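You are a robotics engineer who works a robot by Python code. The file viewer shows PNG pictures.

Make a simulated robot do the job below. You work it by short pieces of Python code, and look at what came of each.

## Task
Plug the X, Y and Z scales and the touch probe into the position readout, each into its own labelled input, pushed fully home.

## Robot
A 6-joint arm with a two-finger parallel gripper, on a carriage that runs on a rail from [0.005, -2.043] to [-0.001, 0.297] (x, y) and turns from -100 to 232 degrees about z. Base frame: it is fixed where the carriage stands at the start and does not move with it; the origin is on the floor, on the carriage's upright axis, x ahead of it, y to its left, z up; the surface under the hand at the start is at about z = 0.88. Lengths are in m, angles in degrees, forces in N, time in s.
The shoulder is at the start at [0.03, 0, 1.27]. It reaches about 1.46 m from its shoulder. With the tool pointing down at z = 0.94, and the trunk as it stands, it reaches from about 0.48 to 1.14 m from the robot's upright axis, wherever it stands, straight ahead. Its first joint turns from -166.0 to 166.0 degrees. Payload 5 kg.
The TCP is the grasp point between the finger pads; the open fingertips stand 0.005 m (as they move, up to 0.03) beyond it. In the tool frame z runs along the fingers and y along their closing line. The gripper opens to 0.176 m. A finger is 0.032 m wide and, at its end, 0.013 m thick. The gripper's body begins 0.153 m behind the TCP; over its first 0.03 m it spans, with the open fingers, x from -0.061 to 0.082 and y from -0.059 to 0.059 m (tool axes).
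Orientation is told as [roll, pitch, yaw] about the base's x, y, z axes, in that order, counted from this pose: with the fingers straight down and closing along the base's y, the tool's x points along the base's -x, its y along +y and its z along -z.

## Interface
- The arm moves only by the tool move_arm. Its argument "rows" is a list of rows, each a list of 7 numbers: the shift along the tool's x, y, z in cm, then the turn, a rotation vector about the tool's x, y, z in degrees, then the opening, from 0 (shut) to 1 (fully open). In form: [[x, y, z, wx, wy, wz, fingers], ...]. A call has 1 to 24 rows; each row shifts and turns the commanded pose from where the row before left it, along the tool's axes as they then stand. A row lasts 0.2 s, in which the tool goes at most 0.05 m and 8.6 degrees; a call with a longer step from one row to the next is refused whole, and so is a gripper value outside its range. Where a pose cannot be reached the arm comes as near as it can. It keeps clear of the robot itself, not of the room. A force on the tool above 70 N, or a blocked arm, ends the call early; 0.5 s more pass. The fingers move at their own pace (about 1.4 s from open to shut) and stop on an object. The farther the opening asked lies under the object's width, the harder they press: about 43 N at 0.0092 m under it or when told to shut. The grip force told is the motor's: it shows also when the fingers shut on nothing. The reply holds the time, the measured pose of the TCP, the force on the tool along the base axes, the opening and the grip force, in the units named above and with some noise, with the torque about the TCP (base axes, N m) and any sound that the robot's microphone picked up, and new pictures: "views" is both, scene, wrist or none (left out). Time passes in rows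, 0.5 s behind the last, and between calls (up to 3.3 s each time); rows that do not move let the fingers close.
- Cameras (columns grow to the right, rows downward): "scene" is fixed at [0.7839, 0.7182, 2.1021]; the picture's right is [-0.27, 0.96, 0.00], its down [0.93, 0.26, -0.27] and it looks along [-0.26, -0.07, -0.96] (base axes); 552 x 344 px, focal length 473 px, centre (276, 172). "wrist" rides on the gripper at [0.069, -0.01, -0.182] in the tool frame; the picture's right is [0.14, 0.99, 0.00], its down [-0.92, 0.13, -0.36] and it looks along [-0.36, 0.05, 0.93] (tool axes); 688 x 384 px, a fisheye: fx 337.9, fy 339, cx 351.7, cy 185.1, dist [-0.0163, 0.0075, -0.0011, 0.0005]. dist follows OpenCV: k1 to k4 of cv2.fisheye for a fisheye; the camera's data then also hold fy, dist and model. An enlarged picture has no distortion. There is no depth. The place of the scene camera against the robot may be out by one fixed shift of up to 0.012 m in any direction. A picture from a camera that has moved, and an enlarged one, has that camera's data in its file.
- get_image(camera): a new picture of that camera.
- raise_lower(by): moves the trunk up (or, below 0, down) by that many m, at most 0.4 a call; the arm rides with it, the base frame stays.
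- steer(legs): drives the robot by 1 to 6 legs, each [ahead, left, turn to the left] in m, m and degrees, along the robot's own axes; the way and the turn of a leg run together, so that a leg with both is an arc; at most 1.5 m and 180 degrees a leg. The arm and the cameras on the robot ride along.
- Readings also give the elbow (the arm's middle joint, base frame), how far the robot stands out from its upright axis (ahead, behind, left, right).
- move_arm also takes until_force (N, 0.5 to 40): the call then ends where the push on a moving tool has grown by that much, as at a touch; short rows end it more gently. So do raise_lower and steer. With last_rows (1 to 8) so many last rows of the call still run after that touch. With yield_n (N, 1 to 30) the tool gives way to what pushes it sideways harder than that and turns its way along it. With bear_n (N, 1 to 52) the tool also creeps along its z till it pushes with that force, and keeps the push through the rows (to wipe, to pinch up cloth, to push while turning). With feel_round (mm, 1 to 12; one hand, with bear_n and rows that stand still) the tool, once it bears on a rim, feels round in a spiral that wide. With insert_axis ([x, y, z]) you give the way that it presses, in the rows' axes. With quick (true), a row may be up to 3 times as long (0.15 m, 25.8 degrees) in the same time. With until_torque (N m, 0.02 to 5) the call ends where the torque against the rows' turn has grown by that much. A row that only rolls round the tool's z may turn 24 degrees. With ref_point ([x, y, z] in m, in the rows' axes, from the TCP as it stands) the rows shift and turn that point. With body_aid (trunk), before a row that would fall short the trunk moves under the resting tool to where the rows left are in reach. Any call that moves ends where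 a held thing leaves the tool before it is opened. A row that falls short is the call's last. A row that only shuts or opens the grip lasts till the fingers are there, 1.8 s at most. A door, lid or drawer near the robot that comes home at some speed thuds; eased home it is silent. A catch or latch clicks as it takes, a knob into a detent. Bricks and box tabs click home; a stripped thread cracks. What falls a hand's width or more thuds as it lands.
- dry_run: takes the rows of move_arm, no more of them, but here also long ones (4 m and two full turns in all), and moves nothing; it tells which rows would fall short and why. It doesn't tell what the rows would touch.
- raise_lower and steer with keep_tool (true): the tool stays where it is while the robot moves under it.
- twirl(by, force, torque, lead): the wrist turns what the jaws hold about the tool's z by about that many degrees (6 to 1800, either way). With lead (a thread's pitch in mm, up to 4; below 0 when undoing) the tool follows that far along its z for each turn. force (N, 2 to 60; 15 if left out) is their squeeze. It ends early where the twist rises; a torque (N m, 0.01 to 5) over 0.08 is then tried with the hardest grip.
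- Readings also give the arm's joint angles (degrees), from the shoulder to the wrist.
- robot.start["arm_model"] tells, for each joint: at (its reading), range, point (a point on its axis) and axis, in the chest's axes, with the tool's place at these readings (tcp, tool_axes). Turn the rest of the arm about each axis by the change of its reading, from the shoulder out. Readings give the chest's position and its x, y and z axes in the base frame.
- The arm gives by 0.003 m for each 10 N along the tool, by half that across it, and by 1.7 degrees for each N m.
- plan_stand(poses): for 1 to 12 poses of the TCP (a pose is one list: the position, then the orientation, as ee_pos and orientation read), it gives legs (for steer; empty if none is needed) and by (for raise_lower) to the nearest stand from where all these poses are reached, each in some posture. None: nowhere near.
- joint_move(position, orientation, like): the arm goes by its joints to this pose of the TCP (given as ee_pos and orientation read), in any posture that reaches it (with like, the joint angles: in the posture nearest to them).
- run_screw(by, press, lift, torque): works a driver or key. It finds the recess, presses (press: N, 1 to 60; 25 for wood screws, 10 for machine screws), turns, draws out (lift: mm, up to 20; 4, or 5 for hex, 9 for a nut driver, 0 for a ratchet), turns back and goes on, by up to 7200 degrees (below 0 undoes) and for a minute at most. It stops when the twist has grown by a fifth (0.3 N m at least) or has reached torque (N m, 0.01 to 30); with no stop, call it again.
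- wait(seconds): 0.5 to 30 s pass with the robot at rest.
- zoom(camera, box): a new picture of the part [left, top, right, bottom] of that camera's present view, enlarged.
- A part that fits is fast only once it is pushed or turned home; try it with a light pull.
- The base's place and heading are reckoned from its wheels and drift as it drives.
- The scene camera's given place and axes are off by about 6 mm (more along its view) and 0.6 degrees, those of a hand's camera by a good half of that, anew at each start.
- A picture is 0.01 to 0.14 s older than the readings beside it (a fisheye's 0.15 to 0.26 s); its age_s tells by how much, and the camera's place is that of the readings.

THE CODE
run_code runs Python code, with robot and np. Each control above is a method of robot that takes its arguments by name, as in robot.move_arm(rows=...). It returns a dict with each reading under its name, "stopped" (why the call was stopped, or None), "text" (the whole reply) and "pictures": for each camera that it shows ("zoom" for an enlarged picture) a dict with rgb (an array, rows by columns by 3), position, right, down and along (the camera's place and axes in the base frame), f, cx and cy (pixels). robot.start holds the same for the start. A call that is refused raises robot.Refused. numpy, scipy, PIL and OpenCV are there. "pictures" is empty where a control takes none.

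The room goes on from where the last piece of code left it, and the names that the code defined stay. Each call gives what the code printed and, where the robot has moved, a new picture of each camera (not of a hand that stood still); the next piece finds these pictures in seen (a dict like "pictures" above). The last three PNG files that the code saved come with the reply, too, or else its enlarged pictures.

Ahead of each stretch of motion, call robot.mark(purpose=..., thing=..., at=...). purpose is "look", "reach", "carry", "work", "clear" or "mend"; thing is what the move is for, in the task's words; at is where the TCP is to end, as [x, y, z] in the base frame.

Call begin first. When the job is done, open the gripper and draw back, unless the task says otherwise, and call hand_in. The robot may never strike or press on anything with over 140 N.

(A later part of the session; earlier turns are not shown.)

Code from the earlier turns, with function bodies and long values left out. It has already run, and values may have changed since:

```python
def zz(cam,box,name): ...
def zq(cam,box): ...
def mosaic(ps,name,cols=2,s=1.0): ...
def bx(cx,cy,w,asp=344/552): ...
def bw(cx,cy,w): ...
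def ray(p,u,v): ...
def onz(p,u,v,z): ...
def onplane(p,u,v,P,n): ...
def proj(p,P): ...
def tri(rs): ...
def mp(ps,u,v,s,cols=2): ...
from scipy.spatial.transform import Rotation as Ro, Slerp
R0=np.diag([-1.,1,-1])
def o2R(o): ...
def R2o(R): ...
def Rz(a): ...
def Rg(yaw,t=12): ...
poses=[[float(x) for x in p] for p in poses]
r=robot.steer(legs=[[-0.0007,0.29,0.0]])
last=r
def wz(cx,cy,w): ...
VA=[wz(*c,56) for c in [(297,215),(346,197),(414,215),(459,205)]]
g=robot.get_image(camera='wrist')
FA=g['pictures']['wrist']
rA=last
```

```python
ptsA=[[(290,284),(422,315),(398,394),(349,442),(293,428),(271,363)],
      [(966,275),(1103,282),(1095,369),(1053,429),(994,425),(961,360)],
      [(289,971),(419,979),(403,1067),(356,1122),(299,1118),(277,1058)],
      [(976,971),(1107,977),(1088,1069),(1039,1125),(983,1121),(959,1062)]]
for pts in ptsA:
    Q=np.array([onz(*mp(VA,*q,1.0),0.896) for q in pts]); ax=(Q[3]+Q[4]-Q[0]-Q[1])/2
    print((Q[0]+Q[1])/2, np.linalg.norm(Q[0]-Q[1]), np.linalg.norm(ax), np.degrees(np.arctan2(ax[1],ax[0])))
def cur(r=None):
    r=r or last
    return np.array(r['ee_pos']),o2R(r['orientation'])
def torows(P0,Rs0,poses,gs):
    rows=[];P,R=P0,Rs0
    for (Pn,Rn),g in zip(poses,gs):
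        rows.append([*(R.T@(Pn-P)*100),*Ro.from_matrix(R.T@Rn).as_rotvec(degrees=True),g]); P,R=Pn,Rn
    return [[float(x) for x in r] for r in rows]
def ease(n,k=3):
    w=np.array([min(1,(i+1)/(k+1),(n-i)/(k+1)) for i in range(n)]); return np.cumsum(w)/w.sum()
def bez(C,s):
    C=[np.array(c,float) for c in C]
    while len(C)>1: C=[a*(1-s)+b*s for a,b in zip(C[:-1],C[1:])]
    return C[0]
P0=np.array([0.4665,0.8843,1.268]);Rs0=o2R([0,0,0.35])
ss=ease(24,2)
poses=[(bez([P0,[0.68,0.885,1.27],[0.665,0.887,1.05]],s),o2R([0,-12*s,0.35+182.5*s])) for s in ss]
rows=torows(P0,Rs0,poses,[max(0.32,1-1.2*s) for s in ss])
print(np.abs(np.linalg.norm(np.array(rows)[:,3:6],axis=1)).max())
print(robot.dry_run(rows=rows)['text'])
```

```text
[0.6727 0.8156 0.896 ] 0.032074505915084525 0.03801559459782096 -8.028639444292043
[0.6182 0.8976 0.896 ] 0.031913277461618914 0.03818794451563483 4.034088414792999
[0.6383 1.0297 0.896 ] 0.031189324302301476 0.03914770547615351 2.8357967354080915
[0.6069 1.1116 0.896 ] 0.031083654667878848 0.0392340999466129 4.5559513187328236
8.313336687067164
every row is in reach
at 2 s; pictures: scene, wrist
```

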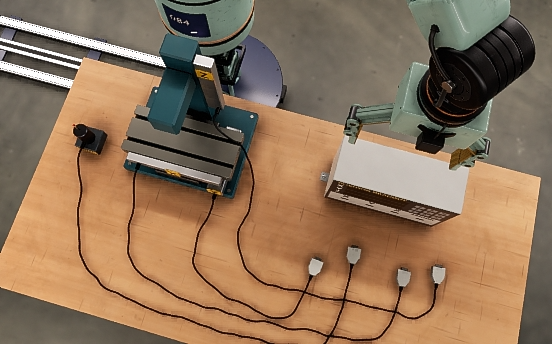

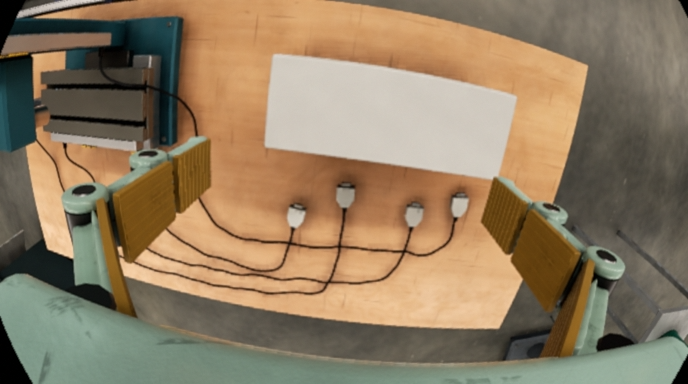

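```python
poses=[(bez([P0,[0.69,0.895,1.27],[0.672,0.90,1.05]],s),o2R([0,-12*s,0.35+183*s])) for s in ss]
rows=torows(P0,Rs0,poses,[max(0.32,1-1.2*s) for s in ss])
robot.mark(purpose='reach',thing='touch probe plug',at=[0.672,0.90,1.05])
last=robot.move_arm(rows=rows); print(last['text'])
cmdP,cmdR=poses[-1]
g=robot.get_image(camera='wrist'); FB=g['pictures']['wrist']; print({a:b for a,b in FB.items() if a!='rgb'}); rB=last
```

```text
time: 7.5
ee_pos: [0.6713, 0.8974, 1.0501]
orientation: [0.3, -12.2, -176.8]
ft_force: [-0.6, -0.6, 0.5]
moment: [0.06, -0.1, -0.01]
gripper_width: 0.056
grasp_force: 0.1
joint angles: [-40.6, 52.5, 0.0, 75.6, 8.1, 62.1, -146.7]
elbow: [0.4409, 0.6429, 1.6299]
joints allow a turn about the tool's z of: [320.0, -20.0]
trunk travel left (down, up): [-0.237, 0.113]
robot x, y, heading: [-0.0026, 0.2913, 0.3]
stands out: [0.816, 0.247, 0.68, 2.561]
chest position: [-0.0018, 0.2882, 1.2698]
chest axes: [[1.0, 0.0046, 0.0003], [-0.0046, 1.0, 0.0002], [-0.0003, -0.0002, 1.0]]
{'position': array([0.7754, 0.9143, 1.2151]), 'right': array([ 0.1895, -0.9816, -0.024 ]), 'down': array([-0.8183, -0.1714,  0.5487]), 'along': array([-0.5427, -0.0843, -0.8356]), 'f': 337.9, 'cx': 351.7, 'cy': 185.1, 'fy': 339.0, 'dist': array([-0.0163,  0.0075, -0.0011,  0.0005]), 'model': 'fisheye', 'age_s': 0.212}
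at 7 s; pictures: scene, wrist
```

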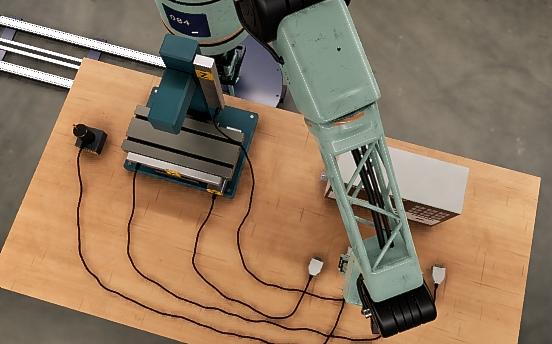

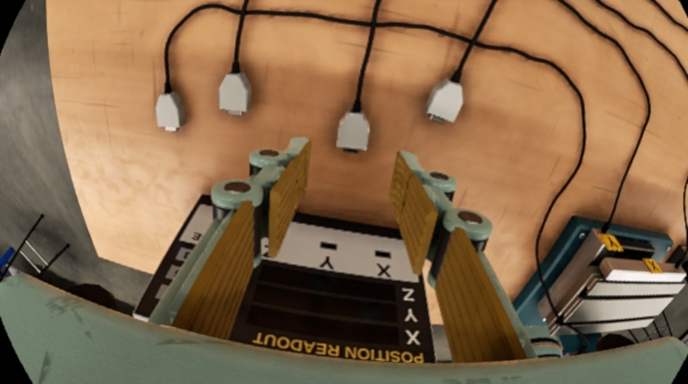

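```python
VB=[wz(*c,64) for c in [(445,100),(353,131),(234,94),(170,111)]]
mosaic(VB,'a.png')
VB2=[wz(328,250,56),wz(383,258,56),wz(298,165,70),wz(408,180,70)]
mosaic(VB2,'b.png')
for p in VB+VB2: print({a:b for a,b in p.items() if a in('f','cx','cy','position')})
```

```text
{'position': array([0.7754, 0.9143, 1.2151]), 'f': 2566.5, 'cx': -417.0, 'cy': 1037.0}
{'position': array([0.7754, 0.9143, 1.2151]), 'f': 2566.5, 'cx': 334.1, 'cy': 762.4}
{'position': array([0.7754, 0.9143, 1.2151]), 'f': 2566.5, 'cx': 1324.3, 'cy': 1103.0}
{'position': array([0.7754, 0.9143, 1.2151]), 'f': 2358.3, 'cx': 1817.3, 'cy': 951.8}
{'position': array([0.7754, 0.9143, 1.2151]), 'f': 2566.5, 'cx': 530.8, 'cy': -160.7}
{'position': array([0.7754, 0.9143, 1.2151]), 'f': 2566.5, 'cx': 96.2, 'cy': -225.5}
{'position': array([0.7754, 0.9143, 1.2151]), 'f': 2566.5, 'cx': 763.5, 'cy': 501.5}
{'position': array([0.7754, 0.9143, 1.2151]), 'f': 2566.5, 'cx': -94.7, 'cy': 384.0}
at 7 s; pictures: a.png, b.png
```

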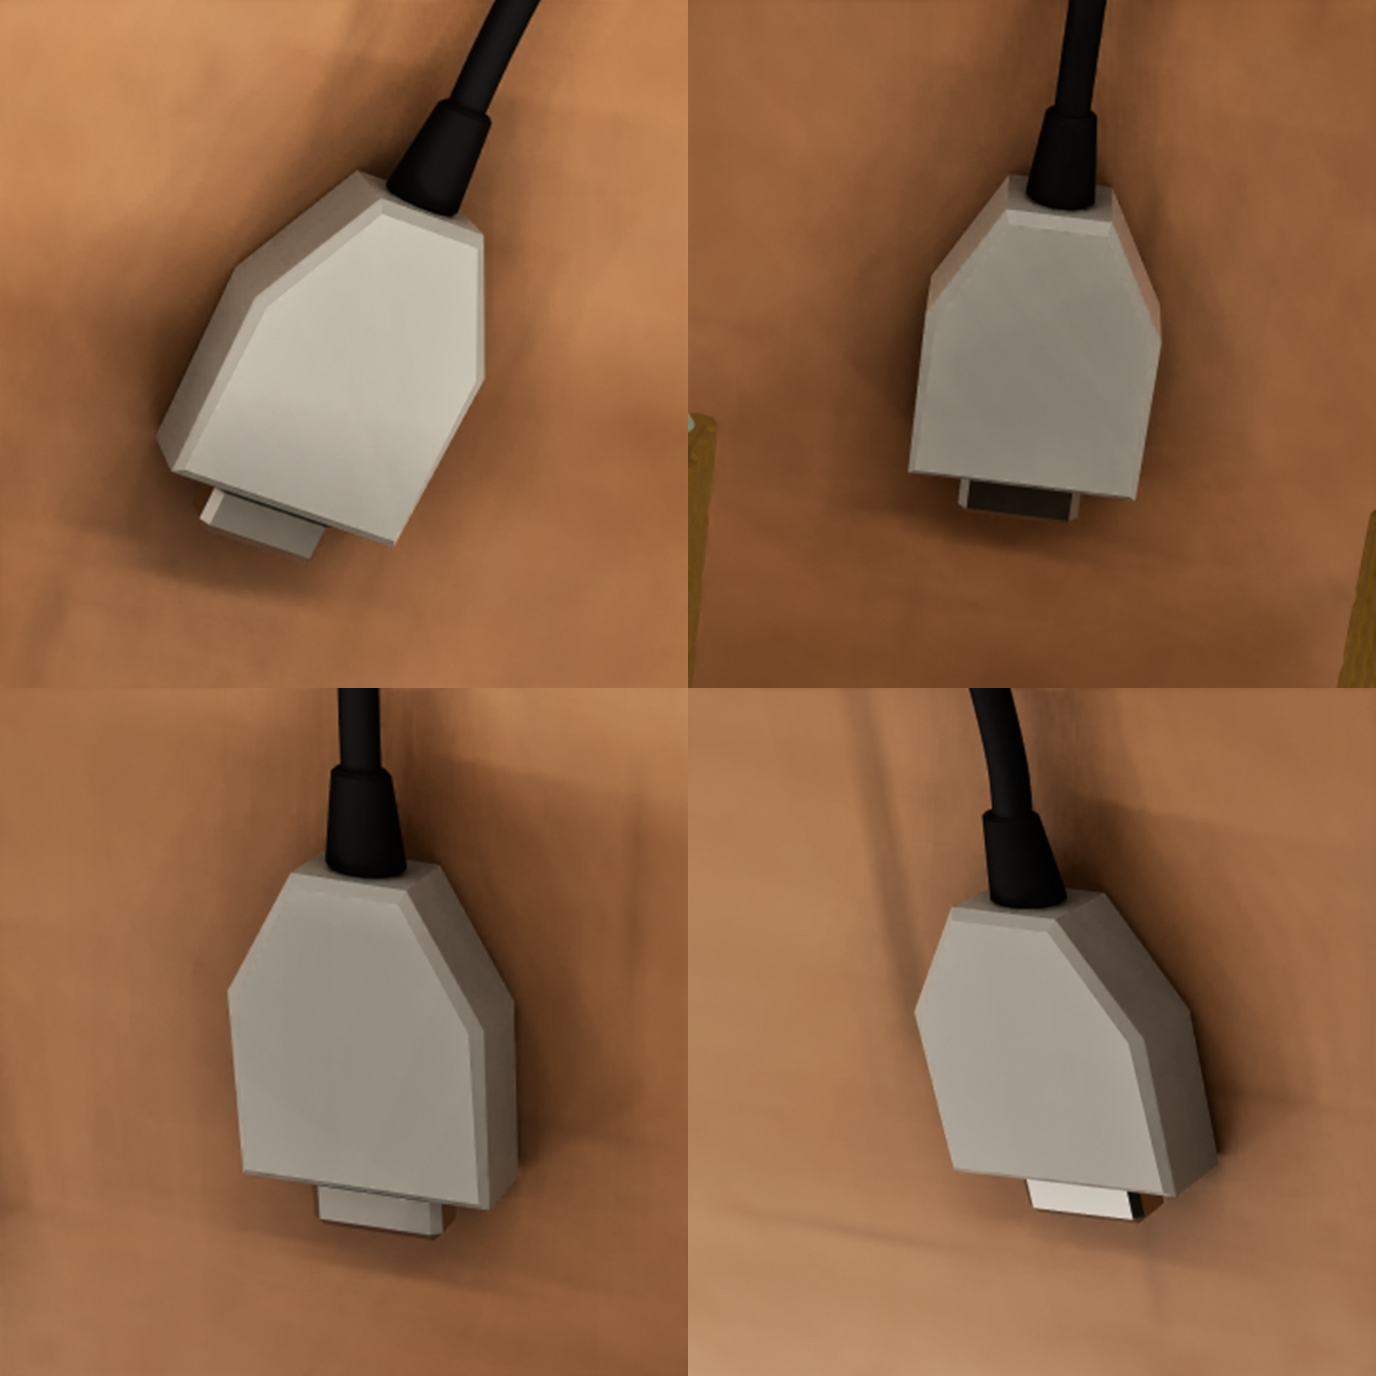

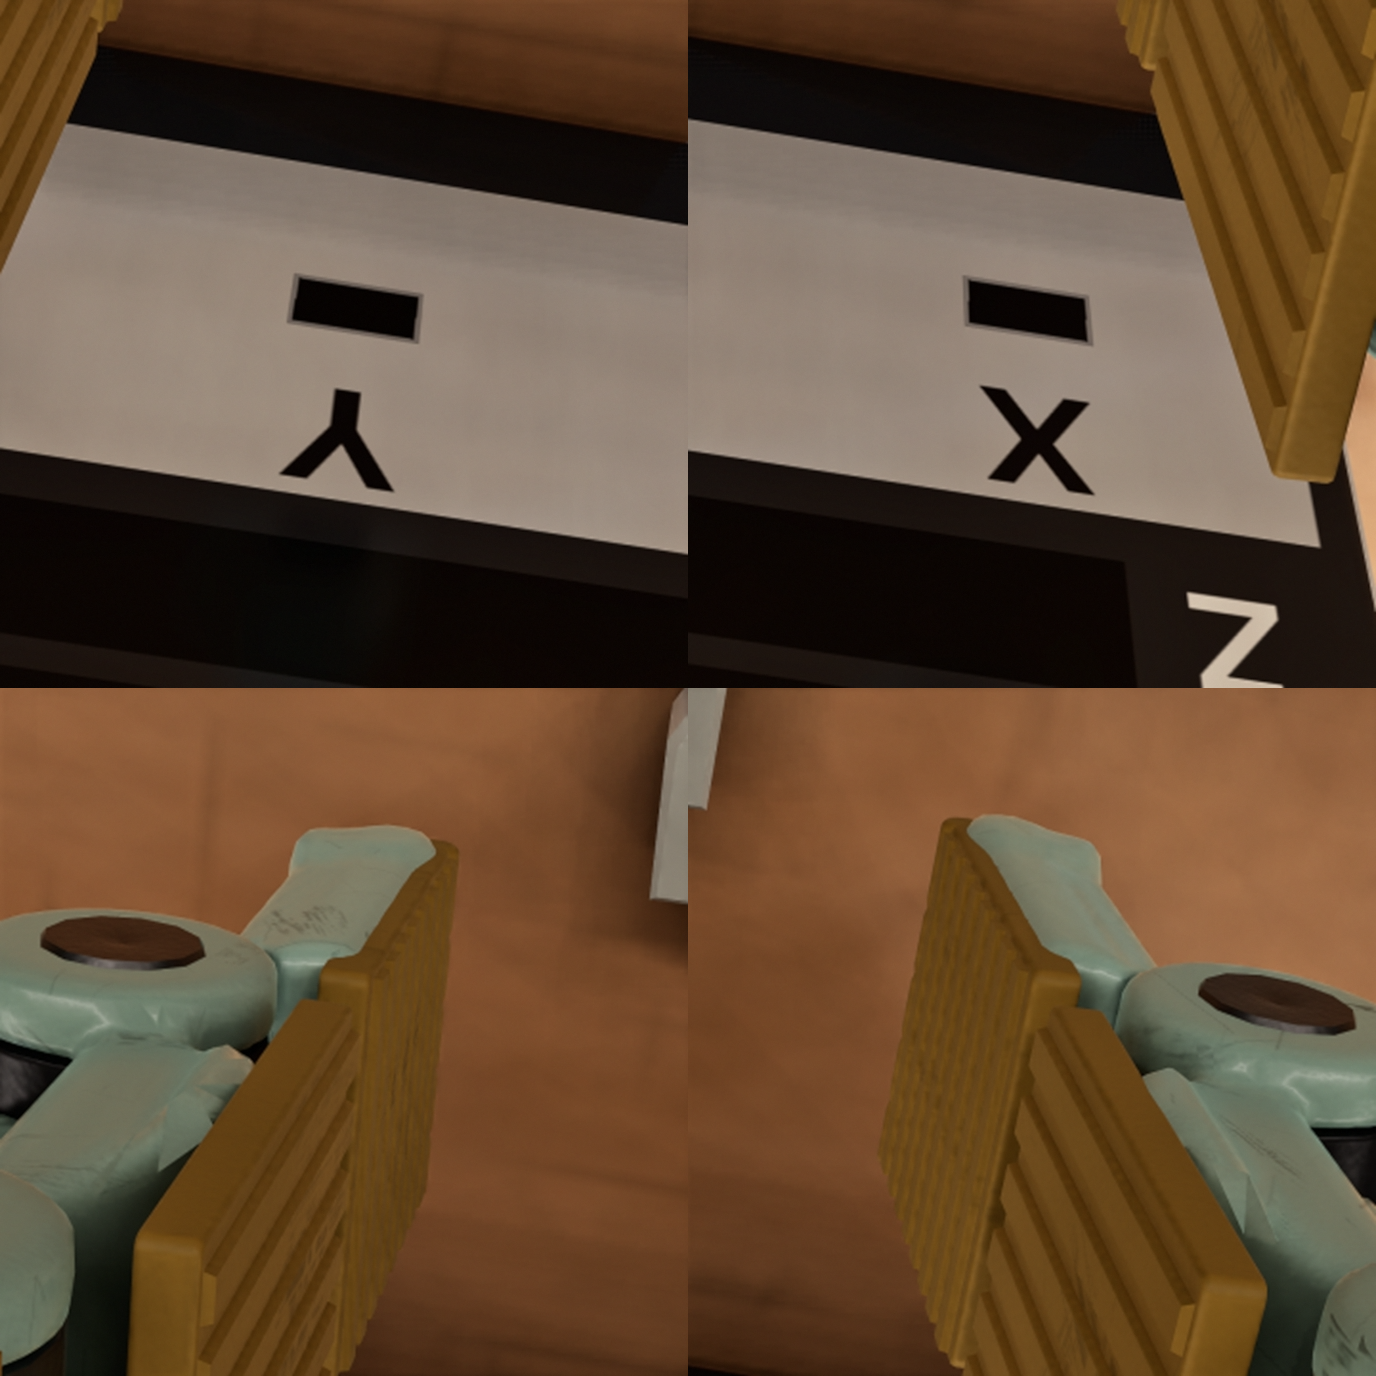

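```python
am=robot.start['arm_model']
W0=robot.start['pictures']['wrist']
def camR(p):
    U,_,Vt=np.linalg.svd(np.array([p['right'],p['down'],p['along']]).T); return U@Vt
Rt0=np.array(am['tool_axes']).T
def fk(r):
    q=np.array(r['joint angles']); P=np.array(am['tcp']);R=Rt0.copy()
    for i in range(6,-1,-1):
        if i==2: continue
        a=np.array(am['axis'][i]);a/=np.linalg.norm(a);M=Ro.from_rotvec(a*np.radians(q[i]-am['at'][i])).as_matrix();c=np.array(am['point'][i])
        P=c+M@(P-c);R=M@R
    C=np.array(r['chest axes']).T
    return np.array(r['chest position'])+C@P,C@R
for r,p in [(robot.start,W0),(rA,FA),(rB,FB)]:
    P,R=fk(r); print(P,r['ee_pos'],R.T@(p['position']-P),o2R(r['orientation']).T@(p['position']-r['ee_pos']),Ro.from_matrix(R.T@camR(p)).as_rotvec(degrees=True))
Rtc=Rt0.T@camR(W0); U,_,Vt=np.linalg.svd(Rtc); Rtc=U@Vt
ptc=np.array([0.0694,-0.0098,-0.1822])
def toolpose(p):
    R=camR(p)@Rtc.T; return p['position']-R@ptc,R
def tray(p,u,v):
    P,R=toolpose(p);o,d=ray(p,u,v);return R.T@(o-P),R.T@d
print(toolpose(FB)[0],R2o(toolpose(FB)[1]))
for q,x in [((458,848),0.016),((427,1195),-0.016),((943,822),0.016),((878,1155),-0.016),((366,975),0.016),((1031,972),0.016)]:
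    o,d=tray(*mp(VB2,*q,1)); print(o+d*(x-o[0])/d[0], o+d*(0.028*np.sign(d[1])-o[1])/d[1])
ptsB=[[(396,545),(174,470),(257,298),(384,200),(484,234),(484,380)],
      [(1136,499),(909,472),(927,312),(1007,209),(1112,222),(1161,342)],
      [(489,1208),(243,1172),(228,993),(292,874),(404,892),(483,1030)],
      [(1174,1195),(954,1169),(914,1013),(952,908),(1056,919),(1143,1040)]]
for pa,pb in zip(ptsA,ptsB):
    T=[tri([ray(*mp(VA,*a,1)),ray(*mp(VB,*b,1))]) for a,b in zip(pa,pb)]
    Q=np.array([t[0] for t in T]); print(Q,[round(t[1][0],4) for t in T]);ax=(Q[3]+Q[4]-Q[0]-Q[1])/2
    print((Q[0]+Q[1])/2, np.linalg.norm(Q[0]-Q[1]), np.linalg.norm(ax), np.degrees(np.arctan2(ax[1],ax[0])))
```

```text
[0.4698 0.5947 1.269 ] [0.4697, 0.5935, 1.2691] [ 0.0704 -0.0101 -0.1818] [ 0.0705 -0.0092 -0.1816] [-17.3263 -15.2306  81.0476]
[0.4653 0.8842 1.2687] [0.4654, 0.8839, 1.2678] [ 0.0682 -0.009  -0.1817] [ 0.0684 -0.0087 -0.1825] [-17.4147 -15.1739  80.9462]
[0.6694 0.8979 1.0495] [0.6713, 0.8974, 1.0501] [ 0.0693 -0.0095 -0.1845] [ 0.0676 -0.0101 -0.1835] [-17.339  -15.1727  81.0345]
[0.67   0.8977 1.0516] [   0.3331  -12.1288 -176.8786]
[ 0.016  -0.028   0.0253] [ 0.0159 -0.028   0.0257]
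[-0.016  -0.0279  0.0278] [-0.0164 -0.028   0.0286]
[0.016  0.0269 0.0244] [0.0143 0.028  0.0309]
[-0.016   0.0275  0.0284] [-0.017   0.028   0.0309]
[ 0.016  -0.0301 -0.0126] [ 0.0214 -0.028  -0.0299]
[ 0.016   0.0282 -0.0133] [ 0.0163  0.028  -0.0144]
[[0.668  0.7982 0.904 ]
 [0.6718 0.8292 0.9035]
 [0.6943 0.8255 0.902 ]
 [0.7086 0.8151 0.903 ]
 [0.707  0.8016 0.9024]
 [0.6902 0.795  0.9027]] [0.0027, 0.0031, 0.0029, 0.003, 0.0027, 0.0028]
[0.6699 0.8137 0.9038] 0.031210367746409208 0.03826228264693225 -8.017126667176166
[[0.6175 0.8787 0.9027]
 [0.6148 0.9099 0.9018]
 [0.6375 0.9115 0.8999]
 [0.654  0.9038 0.9008]
 [0.655  0.8901 0.901 ]
 [0.6398 0.8803 0.9005]] [0.003, 0.0032, 0.0032, 0.0033, 0.0031, 0.0031]
[0.6161 0.8943 0.9022] 0.03135422347124874 0.03843580832755333 3.9581961329334834
[[0.6369 1.0089 0.9006]
 [0.6349 1.0404 0.8992]
 [0.6582 1.0416 0.8992]
 [0.6744 1.0335 0.8992]
 [0.6751 1.0196 0.9   ]
 [0.66   1.0105 0.9001]] [0.0039, 0.0037, 0.0039, 0.004, 0.0038, 0.0043]
[0.6359 1.0247 0.8999] 0.03163100339373238 0.03885557663095409 2.7477454921413123
[[0.6059 1.0905 0.8991]
 [0.6032 1.1219 0.8982]
 [0.6267 1.1236 0.8986]
 [0.6429 1.1161 0.8982]
 [0.644  1.1025 0.8979]
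 [0.6292 1.0923 0.8991]] [0.0042, 0.0039, 0.0041, 0.0042, 0.0043, 0.0044]
[0.6046 1.1062 0.8986] 0.031596556214607635 0.039038350015807216 4.581719073718851
at 7 s; pictures: none, as the robot has not moved
```

```python
from scipy.optimize import least_squares
def avgpose(r,p):
    Ps=[np.array(r['ee_pos']),fk(r)[0],toolpose(p)[0]]; Rs=[o2R(r['orientation']),fk(r)[1],toolpose(p)[1]]
    return np.mean(Ps,0),Ro.from_matrix(Rs).mean().as_matrix()
def nrm(p,u,v): return np.array([(u-p['cx'])/p['f'],(v-p['cy'])/p['f']])
views={'A':avgpose(rA,FA),'B':avgpose(rB,FB)}
obs=[]  # (view, key, normalized xy, sigma px)
for k in range(4):
    for j in range(6):
        obs.append(('A',('plug',k,j),nrm(*mp(VA,*ptsA[k][j],1)),2.5 if j not in(3,4) else 5))
        obs.append(('B',('plug',k,j),nrm(*mp(VB,*ptsB[k][j],1)),2))
for k,j,q in [(0,1,(157,437)),(0,2,(236,266)),(0,3,(358,170)),(1,3,(1010,175)),(1,4,(1112,188)),(1,2,(931,277)),(1,5,(1160,304)),(2,4,(440,865)),(2,5,(514,1000)),(2,0,(519,1174)),(3,4,(1102,893)),(3,5,(1190,1012)),(3,0,(1218,1163))]:
    obs.append(('B',('plug',k,j+6),nrm(*mp(VB,*q,1)),2.5))
for k,qs in [(1,[(294,273),(424,294),(419,344),(286,323)]),(0,[(963,275),(1089,295),(1094,346),(964,325)])]:
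    for j,q in enumerate(qs): obs.append(('B',('sock',k,j),nrm(*mp(VB2,*q,1)),1.5))
for q in [(110,47),(400,94),(680,140),(700,38),(1140,113)]: obs.append(('B',('foot',),nrm(*mp(VB2,*q,1)),3))
for q,key in [((458,848),(1,-1)),((427,1195),(-1,-1)),((943,822),(1,1)),((878,1155),(-1,1))]: obs.append(('B',('fing',*key),nrm(*mp(VB2,*q,1)),5))
prior=dict(hx=(0,.003),hy=(0,.003),hz=(0,.003),ra=(0,.005),rb=(0,.005),rc=(0,.005),zt=(0.883,.02),sx=(0,.002),sy=(0,.002),W=(.032,.005),W2=(.014,.005),L1=(.023,.005),L=(.04,.005),H=(.015,.005),c=(.0012,.0003),
  fx=(.51,.03),fy=(.93,.03),fa=(0,.03),sp=(.0645,.005),sh=(.045,.01),sw=(.019,.005),st=(.01,.005),gw=(.028,.001),gx=(.015,.002),gz=(.028,.004))
for k,(x,y,a) in enumerate([(.67,.814,-8),(.616,.894,4),(.636,1.025,2.7),(.605,1.106,4.6)]):
    prior.update({f'x{k}':(x,.05),f'y{k}':(y,.05),f'a{k}':(np.radians(a),.2)})
def plugpt(v,j):
    x,y=[(0,-v['W']/2),(0,v['W']/2),(v['L1'],v['W']/2),(v['L'],v['W2']/2),(v['L'],-v['W2']/2),(v['L1'],-v['W']/2)][j%6]
    return np.array([x,y,v['H']-v['c'] if j<6 else v['c']])
def tz(v,x,y): return v['zt']+v['sx']*(x-.6)+v['sy']*(y-.95)
def sockc(v,k):
    P=np.array([v['fx'],v['fy'],0])+Rz(np.degrees(v['fa']))@np.array([0,(k-1.5)*v['sp'],v['sh']]); P[2]+=tz(v,*P[:2]); return P
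def vpose(v,n):
    P,R=views[n]
    return P+np.array([v[n+'_%d'%i] for i in range(3)]),Ro.from_rotvec([v[n+'_%d'%i] for i in range(3,6)]).as_matrix()@R
def he(v): return ptc+np.array([v['hx'],v['hy'],v['hz']]),Ro.from_rotvec([v['ra'],v['rb'],v['rc']]).as_matrix()@Rtc
def solve(show=True):
    pr=dict(prior)
    for n in views:
        for i in range(6): pr[n+'_%d'%i]=(0,.0005 if i<3 else .0012)
    ks=list(pr);m=np.array([pr[k][0] for k in ks]);s=np.array([pr[k][1] for k in ks])
    def res(x):
        v=dict(zip(ks,m+s*x));pc,Rc=he(v);out=list(x);vp={n:vpose(v,n) for n in views}
        for n,key,xy,sg in obs:
            P,R=vp[n];C=P+R@pc;RC=R@Rc
            if key[0]=='plug':
                k=key[1];Q=np.array([v[f'x{k}'],v[f'y{k}'],0])+Rz(np.degrees(v[f'a{k}']))@plugpt(v,key[2]);Q[2]+=tz(v,*Q[:2])
            elif key[0]=='sock':
                a,b=[(1,-1),(-1,-1),(-1,1),(1,1)][key[2]];Q=sockc(v,key[1])+Rz(np.degrees(v['fa']))@np.array([0,a*v['sw']/2,b*v['st']/2])
            elif key[0]=='fing': Q=P+R@np.array([key[1]*v['gx'],key[2]*v['gw'],v['gz']])
            elif key[0]=='foot':
                a=RC.T@(sockc(v,0)-[0,0,v['sh']]-C);b=RC.T@(sockc(v,3)-[0,0,v['sh']]-C);l=np.cross(a,b);out.append(l@[*xy,1]/np.hypot(*l[:2])*2566/sg);continue
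            c=RC.T@(Q-C);out+=list((c[:2]/c[2]-xy)*2566/sg)
        return np.array(out)
    so_=least_squares(res,np.zeros(len(ks)),loss='soft_l1',f_scale=2)
    sd=s*np.sqrt(np.diag(np.linalg.inv(so_.jac.T@so_.jac)));v=dict(zip(ks,m+s*so_.x))
    if show:
        print('rms',np.sqrt(np.mean(so_.fun[len(ks):]**2)),'max',np.abs(so_.fun[len(ks):]).max())
        print('; '.join(f'{k} {v[k]*1000:.1f}±{d*1000:.1f}' for k,d in zip(ks,sd)))
    return v
V=solve()
```

```text
rms 0.5076862642649407 max 1.9527248389331504
hx 0.0±1.5; hy 2.4±0.5; hz -1.0±2.6; ra 9.1±1.7; rb 4.9±2.8; rc 5.2±3.7; zt 879.7±2.6; sx -0.8±2.0; sy -0.1±1.6; W 31.8±0.2; W2 13.8±0.2; L1 23.5±0.2; L 39.5±0.2; H 15.5±0.6; c 1.2±0.3; fx 505.9±0.8; fy 929.7±0.7; fa -0.5±5.6; sp 64.3±0.4; sh 51.6±0.4; sw 19.9±0.2; st 10.7±0.2; gw 28.0±0.5; gx 15.7±0.3; gz 29.4±3.2; x0 668.9±0.9; y0 809.3±0.7; a0 -135.5±5.9; x1 614.8±0.7; y1 892.3±0.5; a1 65.0±6.0; x2 636.1±0.9; y2 1024.1±0.8; a2 41.7±5.8; x3 605.2±1.1; y3 1106.3±1.1; a3 67.9±6.0; A_0 0.0±0.5; A_1 -0.3±0.5; A_2 -0.1±0.5; A_3 -0.5±1.2; A_4 -0.0±1.2; A_5 -0.8±1.1; B_0 -0.0±0.5; B_1 0.3±0.5; B_2 0.1±0.5; B_3 0.2±1.2; B_4 -0.3±1.2; B_5 0.4±1.1
at 7 s; pictures: none, as the robot has not moved
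```

```python
def grasp_pose(v,k,back=0.0247,up=0.0335):
    a=np.degrees(v[f'a{k}']);P=np.array([v[f'x{k}'],v[f'y{k}'],0])+Rz(a)@np.array([back,0,up]);P[2]+=tz(v,*P[:2]);return P,Rg(a)
def path(P0,R0_,C,R1,n,g0,g1=None,k=2):
    g1=g0 if g1 is None else g1
    sl=Slerp([0,1],Ro.from_matrix([R0_,R1]));ss=np.clip(ease(n,k),0,1)
    return torows(P0,R0_,[(bez([P0]+list(C),s),sl(s).as_matrix()) for s in ss],[g0+(g1-g0)*s for s in ss])
def snap(n):
    p=robot.get_image(camera='wrist')['pictures']['wrist'];views[n]=avgpose(last,p);full[n]=p
    print(n,views[n][0],R2o(views[n][1]));return p
full={'A':FA,'B':FB}
Pg,Rgr=grasp_pose(V,1)
Pc,Rc_=vpose(V,'B')
T=Pg-0.032*Rgr[:,2]; print(Pg,T)
robot.mark(purpose='reach',thing='touch probe plug',at=[float(x) for x in T])
last=robot.move_arm(rows=path(Pc,Rc_,[T],Rgr,7,0.32,0.28)); print(last['text'])
snap('C');
```

```text
[0.6395 0.8939 0.9132] [0.6461 0.8943 0.9445]
time: 9.4
ee_pos: [0.6479, 0.8964, 0.9443]
orientation: [-0.5, -11.7, -176.4]
ft_force: [0.4, -0.2, 0.4]
moment: [0.01, 0.08, 0.04]
gripper_width: 0.0486
grasp_force: 0.1
joint angles: [-41.4, 56.9, 0.0, 80.9, 9.6, 51.6, -148.5]
elbow: [0.4517, 0.6654, 1.587]
joints allow a turn about the tool's z of: [320.0, -20.0]
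trunk travel left (down, up): [-0.237, 0.113]
robot x, y, heading: [-0.0026, 0.2913, 0.3]
stands out: [0.791, 0.247, 0.676, 2.561]
chest position: [-0.0014, 0.2885, 1.2698]
chest axes: [[1.0, 0.0046, 0.0], [-0.0046, 1.0, 0.0], [0.0, 0.0, 1.0]]
C [0.6474 0.8968 0.9435] [  -0.418   -11.7126 -176.3897]
at 9 s; pictures: scene, wrist
```

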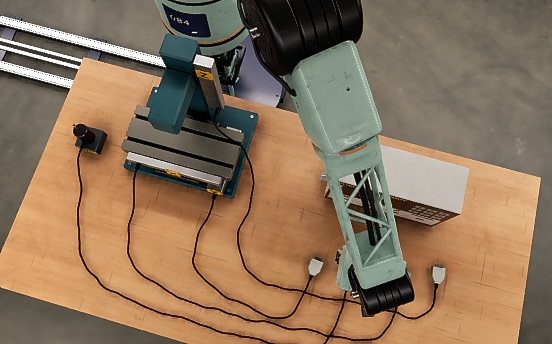

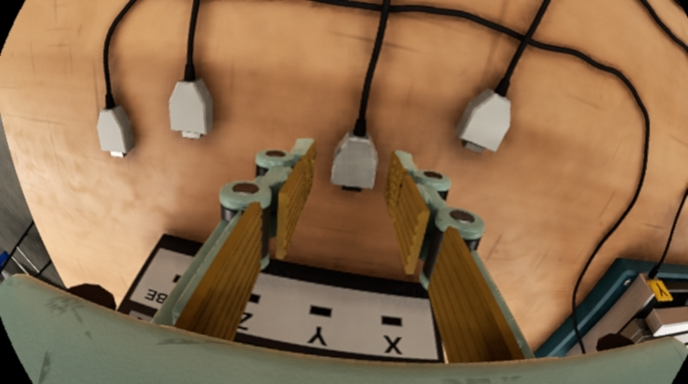

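```python
VC=[wz(*c,80) for c in [(484,120),(355,160),(191,108),(116,130)]]
mosaic(VC,'a.png')
VC2=[wz(392,314,72),wz(321,304,72),wz(262,292,72),wz(172,272,80)]
mosaic(VC2,'b.png')
```

```text
at 9 s; pictures: a.png, b.png
```

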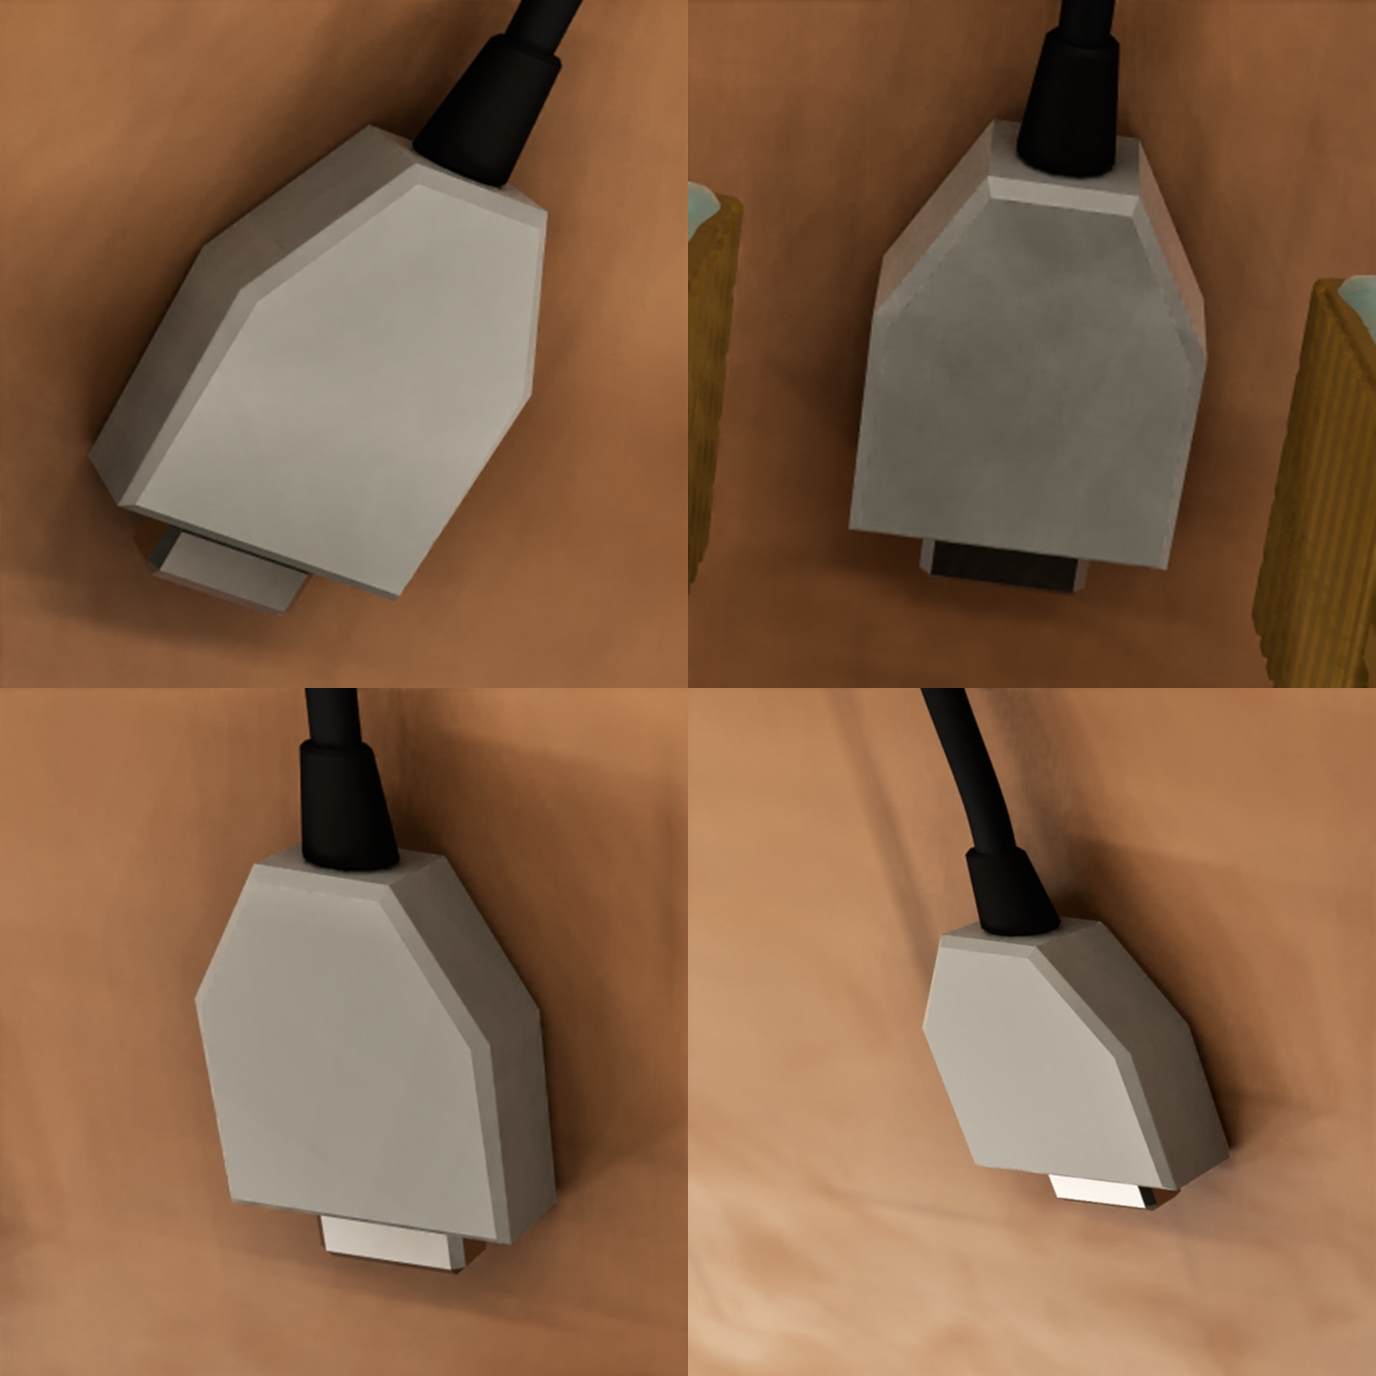

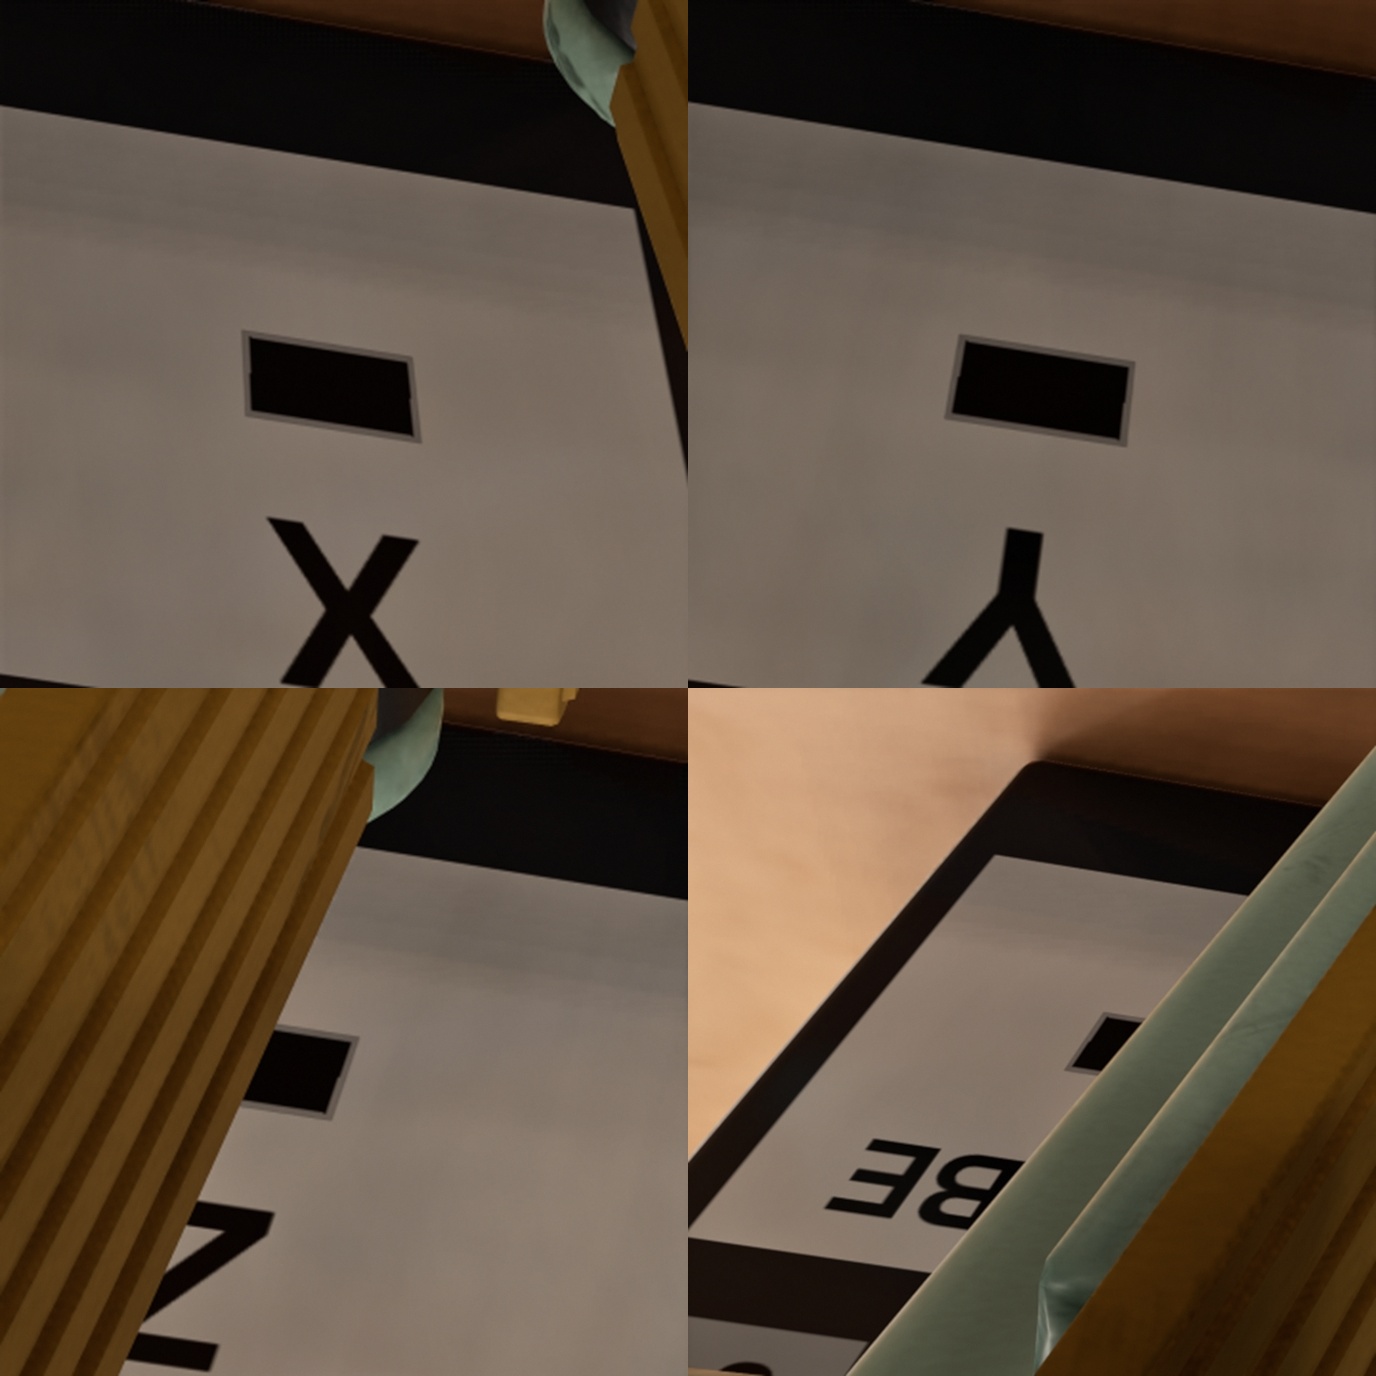

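```python
ptsC=[[(398,601),(119,504),(241,290),(414,164),(547,212),(532,394)],
      [(1167,569),(849,529),(874,317),(988,176),(1139,196),(1207,357)],
      [(511,1244),(231,1199),(195,1000),(255,864),(387,884),(489,1044)],
      [(1176,1190),(976,1163),(923,1027),(942,935),(1033,946),(1129,1052)]]
for k in range(4):
    for j in range(6): obs.append(('C',('plug',k,j),nrm(*mp(VC,*ptsC[k][j],1)),2.5 if k<3 else 4))
for k,j,q in [(0,1,(89,456)),(0,2,(203,246)),(0,3,(369,125)),(1,3,(994,120)),(1,4,(1139,138)),(1,2,(883,257)),(1,5,(1203,296)),(2,4,(444,856)),(2,5,(540,1010)),(2,0,(556,1203)),(3,4,(1100,921)),(3,5,(1189,1023)),(3,0,(1229,1157))]:
    obs.append(('C',('plug',k,j+6),nrm(*mp(VC,*q,1)),3 if k<3 else 5))
for k,qs in [(0,[(241,329),(413,356),(422,444),(245,416)]),(1,[(959,333),(1136,361),(1127,447),(944,419)]),(2,[None,(360,1036),(332,1121),None]),(3,[(1104,1012),None,None,(1064,1071)])]:
    for j,q in enumerate(qs):
        if q: obs.append(('C',('sock',k,j),nrm(*mp(VC2,*q,1)),2))
for q,key in [((744,205),(1,-1)),((1313,281),(1,1)),((1252,615),(-1,1))]:
    pc,Rc=he(V);d=Rc@[*nrm(*mp(VC,*q,1)),1];print(pc+d*(key[0]*V['gx']-pc[0])/d[0])
obs=[o for o in obs if o[1][0]!='foot']
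V=solve()
def cray(v,n,p,u,w):
    P,R=vpose(v,n);pc,Rc=he(v);d=R@Rc@[*nrm(p,u,w),1];return P+R@pc,d/np.linalg.norm(d)
for n,ps,q in [('B',VB2,(400,94)),('C',VC2,(1200,48)),('C',VC2,(1200,787))]:
    o,d=cray(V,n,*mp(ps,*q,1));print('foot',o+d*(V['fx']-o[0])/d[0])
# nose top corners
for k,a,b,c in [(1,(1007,240),(967,507),(931,574)),(1,(1066,244),(1069,519),(1074,592)),(2,(322,938),(432,1233),(452,1268)),(2,(383,942),(321,1218),(326,1250)),(3,(1012,938),(1133,1218),(1146,1207)),(3,(1070,941),(1033,1207),(1058,1197))]:
    rs=[cray(V,'B',*mp(VB,*b,1)),cray(V,'C',*mp(VC,*c,1))]
    for z in (0.0115,0.012,0.0125):
        print(k,z,[Rz(-np.degrees(V[f'a{k}']))@(o+d*(V['zt']+z-o[2])/d[2]-[V[f'x{k}'],V[f'y{k}'],V['zt']]) for o,d in rs+[cray(V,'A',*mp(VA,*a,1))]])
print(grasp_pose(V,1)[0],vpose(V,'C')[0],[sockc(V,k) for k in range(4)])
```

```text
[ 0.0157 -0.0245  0.0293]
[0.0157 0.0242 0.0292]
[-0.0157  0.0243  0.0299]
rms 0.48548468245689963 max 2.003003772426683
hx -0.5±1.3; hy 2.3±0.5; hz -0.7±2.4; ra 8.1±1.4; rb 6.3±2.5; rc 6.7±3.5; zt 879.3±2.4; sx -1.2±2.0; sy 0.6±1.4; W 31.9±0.1; W2 13.8±0.1; L1 23.7±0.1; L 39.6±0.2; H 15.4±0.6; c 1.2±0.3; fx 508.5±1.1; fy 929.6±0.5; fa -2.6±4.3; sp 63.7±0.3; sh 54.3±1.0; sw 19.7±0.1; st 10.7±0.1; gw 27.9±0.4; gx 15.6±0.3; gz 29.1±3.1; x0 668.5±0.8; y0 809.2±0.5; a0 -135.0±4.8; x1 614.6±0.7; y1 892.2±0.4; a1 64.3±4.8; x2 636.1±0.8; y2 1024.1±0.6; a2 39.4±4.7; x3 605.3±1.0; y3 1106.2±0.8; a3 66.9±5.3; A_0 0.0±0.5; A_1 -0.4±0.5; A_2 -0.0±0.5; A_3 -0.7±1.2; A_4 -0.1±1.2; A_5 -0.8±1.1; B_0 0.1±0.4; B_1 0.4±0.4; B_2 0.0±0.4; B_3 0.8±1.1; B_4 0.0±1.1; B_5 0.8±0.9; C_0 -0.1±0.4; C_1 0.0±0.4; C_2 -0.0±0.4; C_3 -0.8±1.1; C_4 -0.5±1.2; C_5 -0.4±0.9
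foot [0.5085 0.895  0.8824]
foot [0.5085 0.884  0.8818]
foot [0.5085 1.0439 0.8817]
1 0.0115 [array([-0.0058,  0.0074,  0.0115]), array([-0.0061,  0.0073,  0.0115]), array([-0.0072, -0.0071,  0.0115])]
1 0.012 [array([-0.0056,  0.0074,  0.012 ]), array([-0.0057,  0.0074,  0.012 ]), array([-0.0074, -0.0071,  0.012 ])]
1 0.0125 [array([-0.0053,  0.0074,  0.0125]), array([-0.0054,  0.0074,  0.0125]), array([-0.0076, -0.0071,  0.0125])]
1 0.0115 [array([-0.0058, -0.0072,  0.0115]), array([-0.006 , -0.0073,  0.0115]), array([-0.0073,  0.0067,  0.0115])]
1 0.012 [array([-0.0055, -0.0071,  0.012 ]), array([-0.0057, -0.0073,  0.012 ]), array([-0.0074,  0.0067,  0.012 ])]
1 0.0125 [array([-0.0053, -0.0071,  0.0125]), array([-0.0054, -0.0072,  0.0125]), array([-0.0076,  0.0067,  0.0125])]
2 0.0115 [array([-0.0058, -0.0074,  0.0115]), array([-0.0059, -0.0073,  0.0115]), array([-0.0074, -0.0084,  0.0115])]
2 0.012 [array([-0.0055, -0.0075,  0.012 ]), array([-0.0057, -0.0076,  0.012 ]), array([-0.0076, -0.0086,  0.012 ])]
2 0.0125 [array([-0.0053, -0.0077,  0.0125]), array([-0.0054, -0.0078,  0.0125]), array([-0.0079, -0.0087,  0.0125])]
2 0.0115 [array([-0.0059,  0.0073,  0.0115]), array([-0.0061,  0.0075,  0.0115]), array([-0.0078,  0.0062,  0.0115])]
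2 0.012 [array([-0.0057,  0.0071,  0.012 ]), array([-0.0058,  0.0072,  0.012 ]), array([-0.0081,  0.006 ,  0.012 ])]
2 0.0125 [array([-0.0055,  0.0069,  0.0125]), array([-0.0055,  0.0069,  0.0125]), array([-0.0083,  0.0059,  0.0125])]
3 0.0115 [array([-0.0058, -0.0073,  0.0115]), array([-0.0061, -0.0073,  0.0115]), array([-0.0075, -0.0076,  0.0115])]
3 0.012 [array([-0.0056, -0.0076,  0.012 ]), array([-0.0057, -0.0078,  0.012 ]), array([-0.0076, -0.0078,  0.012 ])]
3 0.0125 [array([-0.0053, -0.0079,  0.0125]), array([-0.0054, -0.0083,  0.0125]), array([-0.0078, -0.008 ,  0.0125])]
3 0.0115 [array([-0.006 ,  0.0074,  0.0115]), array([-0.0063,  0.0073,  0.0115]), array([-0.0077,  0.0061,  0.0115])]
3 0.012 [array([-0.0057,  0.0071,  0.012 ]), array([-0.0059,  0.0069,  0.012 ]), array([-0.0079,  0.0059,  0.012 ])]
3 0.0125 [array([-0.0055,  0.0068,  0.0125]), array([-0.0056,  0.0064,  0.0125]), array([-0.0081,  0.0057,  0.0125])]
[0.6392 0.8938 0.9127] [0.6473 0.8969 0.9435] [array([0.5083, 0.8341, 0.9337]), array([0.5084, 0.8978, 0.9337]), array([0.5086, 0.9614, 0.9338]), array([0.5087, 1.0251, 0.9338])]
at 9 s; pictures: none, as the robot has not moved
```

```python
Pg,Rgr=grasp_pose(V,1,back=0.025,up=0.0342)
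Pc,Rc_=vpose(V,'C')
robot.mark(purpose='reach',thing='touch probe plug',at=[float(x) for x in Pg])
last=robot.move_arm(rows=path(Pc,Rc_,[Pg-0.012*Rgr[:,2],Pg],Rgr,7,0.28),until_force=6); print(last['text'])
if not last['stopped']:
    last=robot.move_arm(rows=[[0,0,0,0,0,0,0.1]]); print(last['text'])
snap('D')
VD=[wz(350,185,110)];mosaic(VD,'a.png',cols=1,s=2)
```

```text
time: 11.3
ee_pos: [0.6385, 0.8937, 0.9138]
orientation: [0.3, -12.2, -176.1]
ft_force: [0.6, -0.4, 0.8]
moment: [0.02, -0.06, -0.01]
gripper_width: 0.0486
grasp_force: 0.0
joint angles: [-41.7, 58.4, 0.0, 81.7, 9.5, 50.0, -148.7]
elbow: [0.4583, 0.6762, 1.5721]
joints allow a turn about the tool's z of: [320.0, -20.0]
trunk travel left (down, up): [-0.237, 0.113]
robot x, y, heading: [-0.0026, 0.2913, 0.3]
stands out: [0.784, 0.247, 0.676, 2.561]
chest position: [-0.0015, 0.2884, 1.2698]
chest axes: [[1.0, 0.0046, 0.0], [-0.0046, 1.0, 0.0001], [0.0, -0.0001, 1.0]]
time: 12.2
ee_pos: [0.6385, 0.8938, 0.9137]
orientation: [0.2, -12.2, -176.1]
ft_force: [0.4, 0.8, 0.5]
mean force: [-0.18, 0.14, -0.23]
moment: [-0.03, -0.02, 0.0]
gripper_width: 0.0321
grasp_force: 42.8
joint angles: [-41.7, 58.4, 0.0, 81.8, 9.5, 50.0, -148.7]
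elbow: [0.4583, 0.6762, 1.5721]
joints allow a turn about the tool's z of: [320.0, -20.0]
trunk travel left (down, up): [-0.237, 0.113]
robot x, y, heading: [-0.0026, 0.2913, 0.3]
stands out: [0.784, 0.247, 0.676, 2.561]
chest position: [-0.0015, 0.2885, 1.2698]
chest axes: [[1.0, 0.0046, 0.0], [-0.0046, 1.0, 0.0], [0.0, 0.0, 1.0]]
D [0.6376 0.893  0.9142] [   0.2123  -12.191  -176.1046]
at 12 s; pictures: scene, wrist, a.png
```

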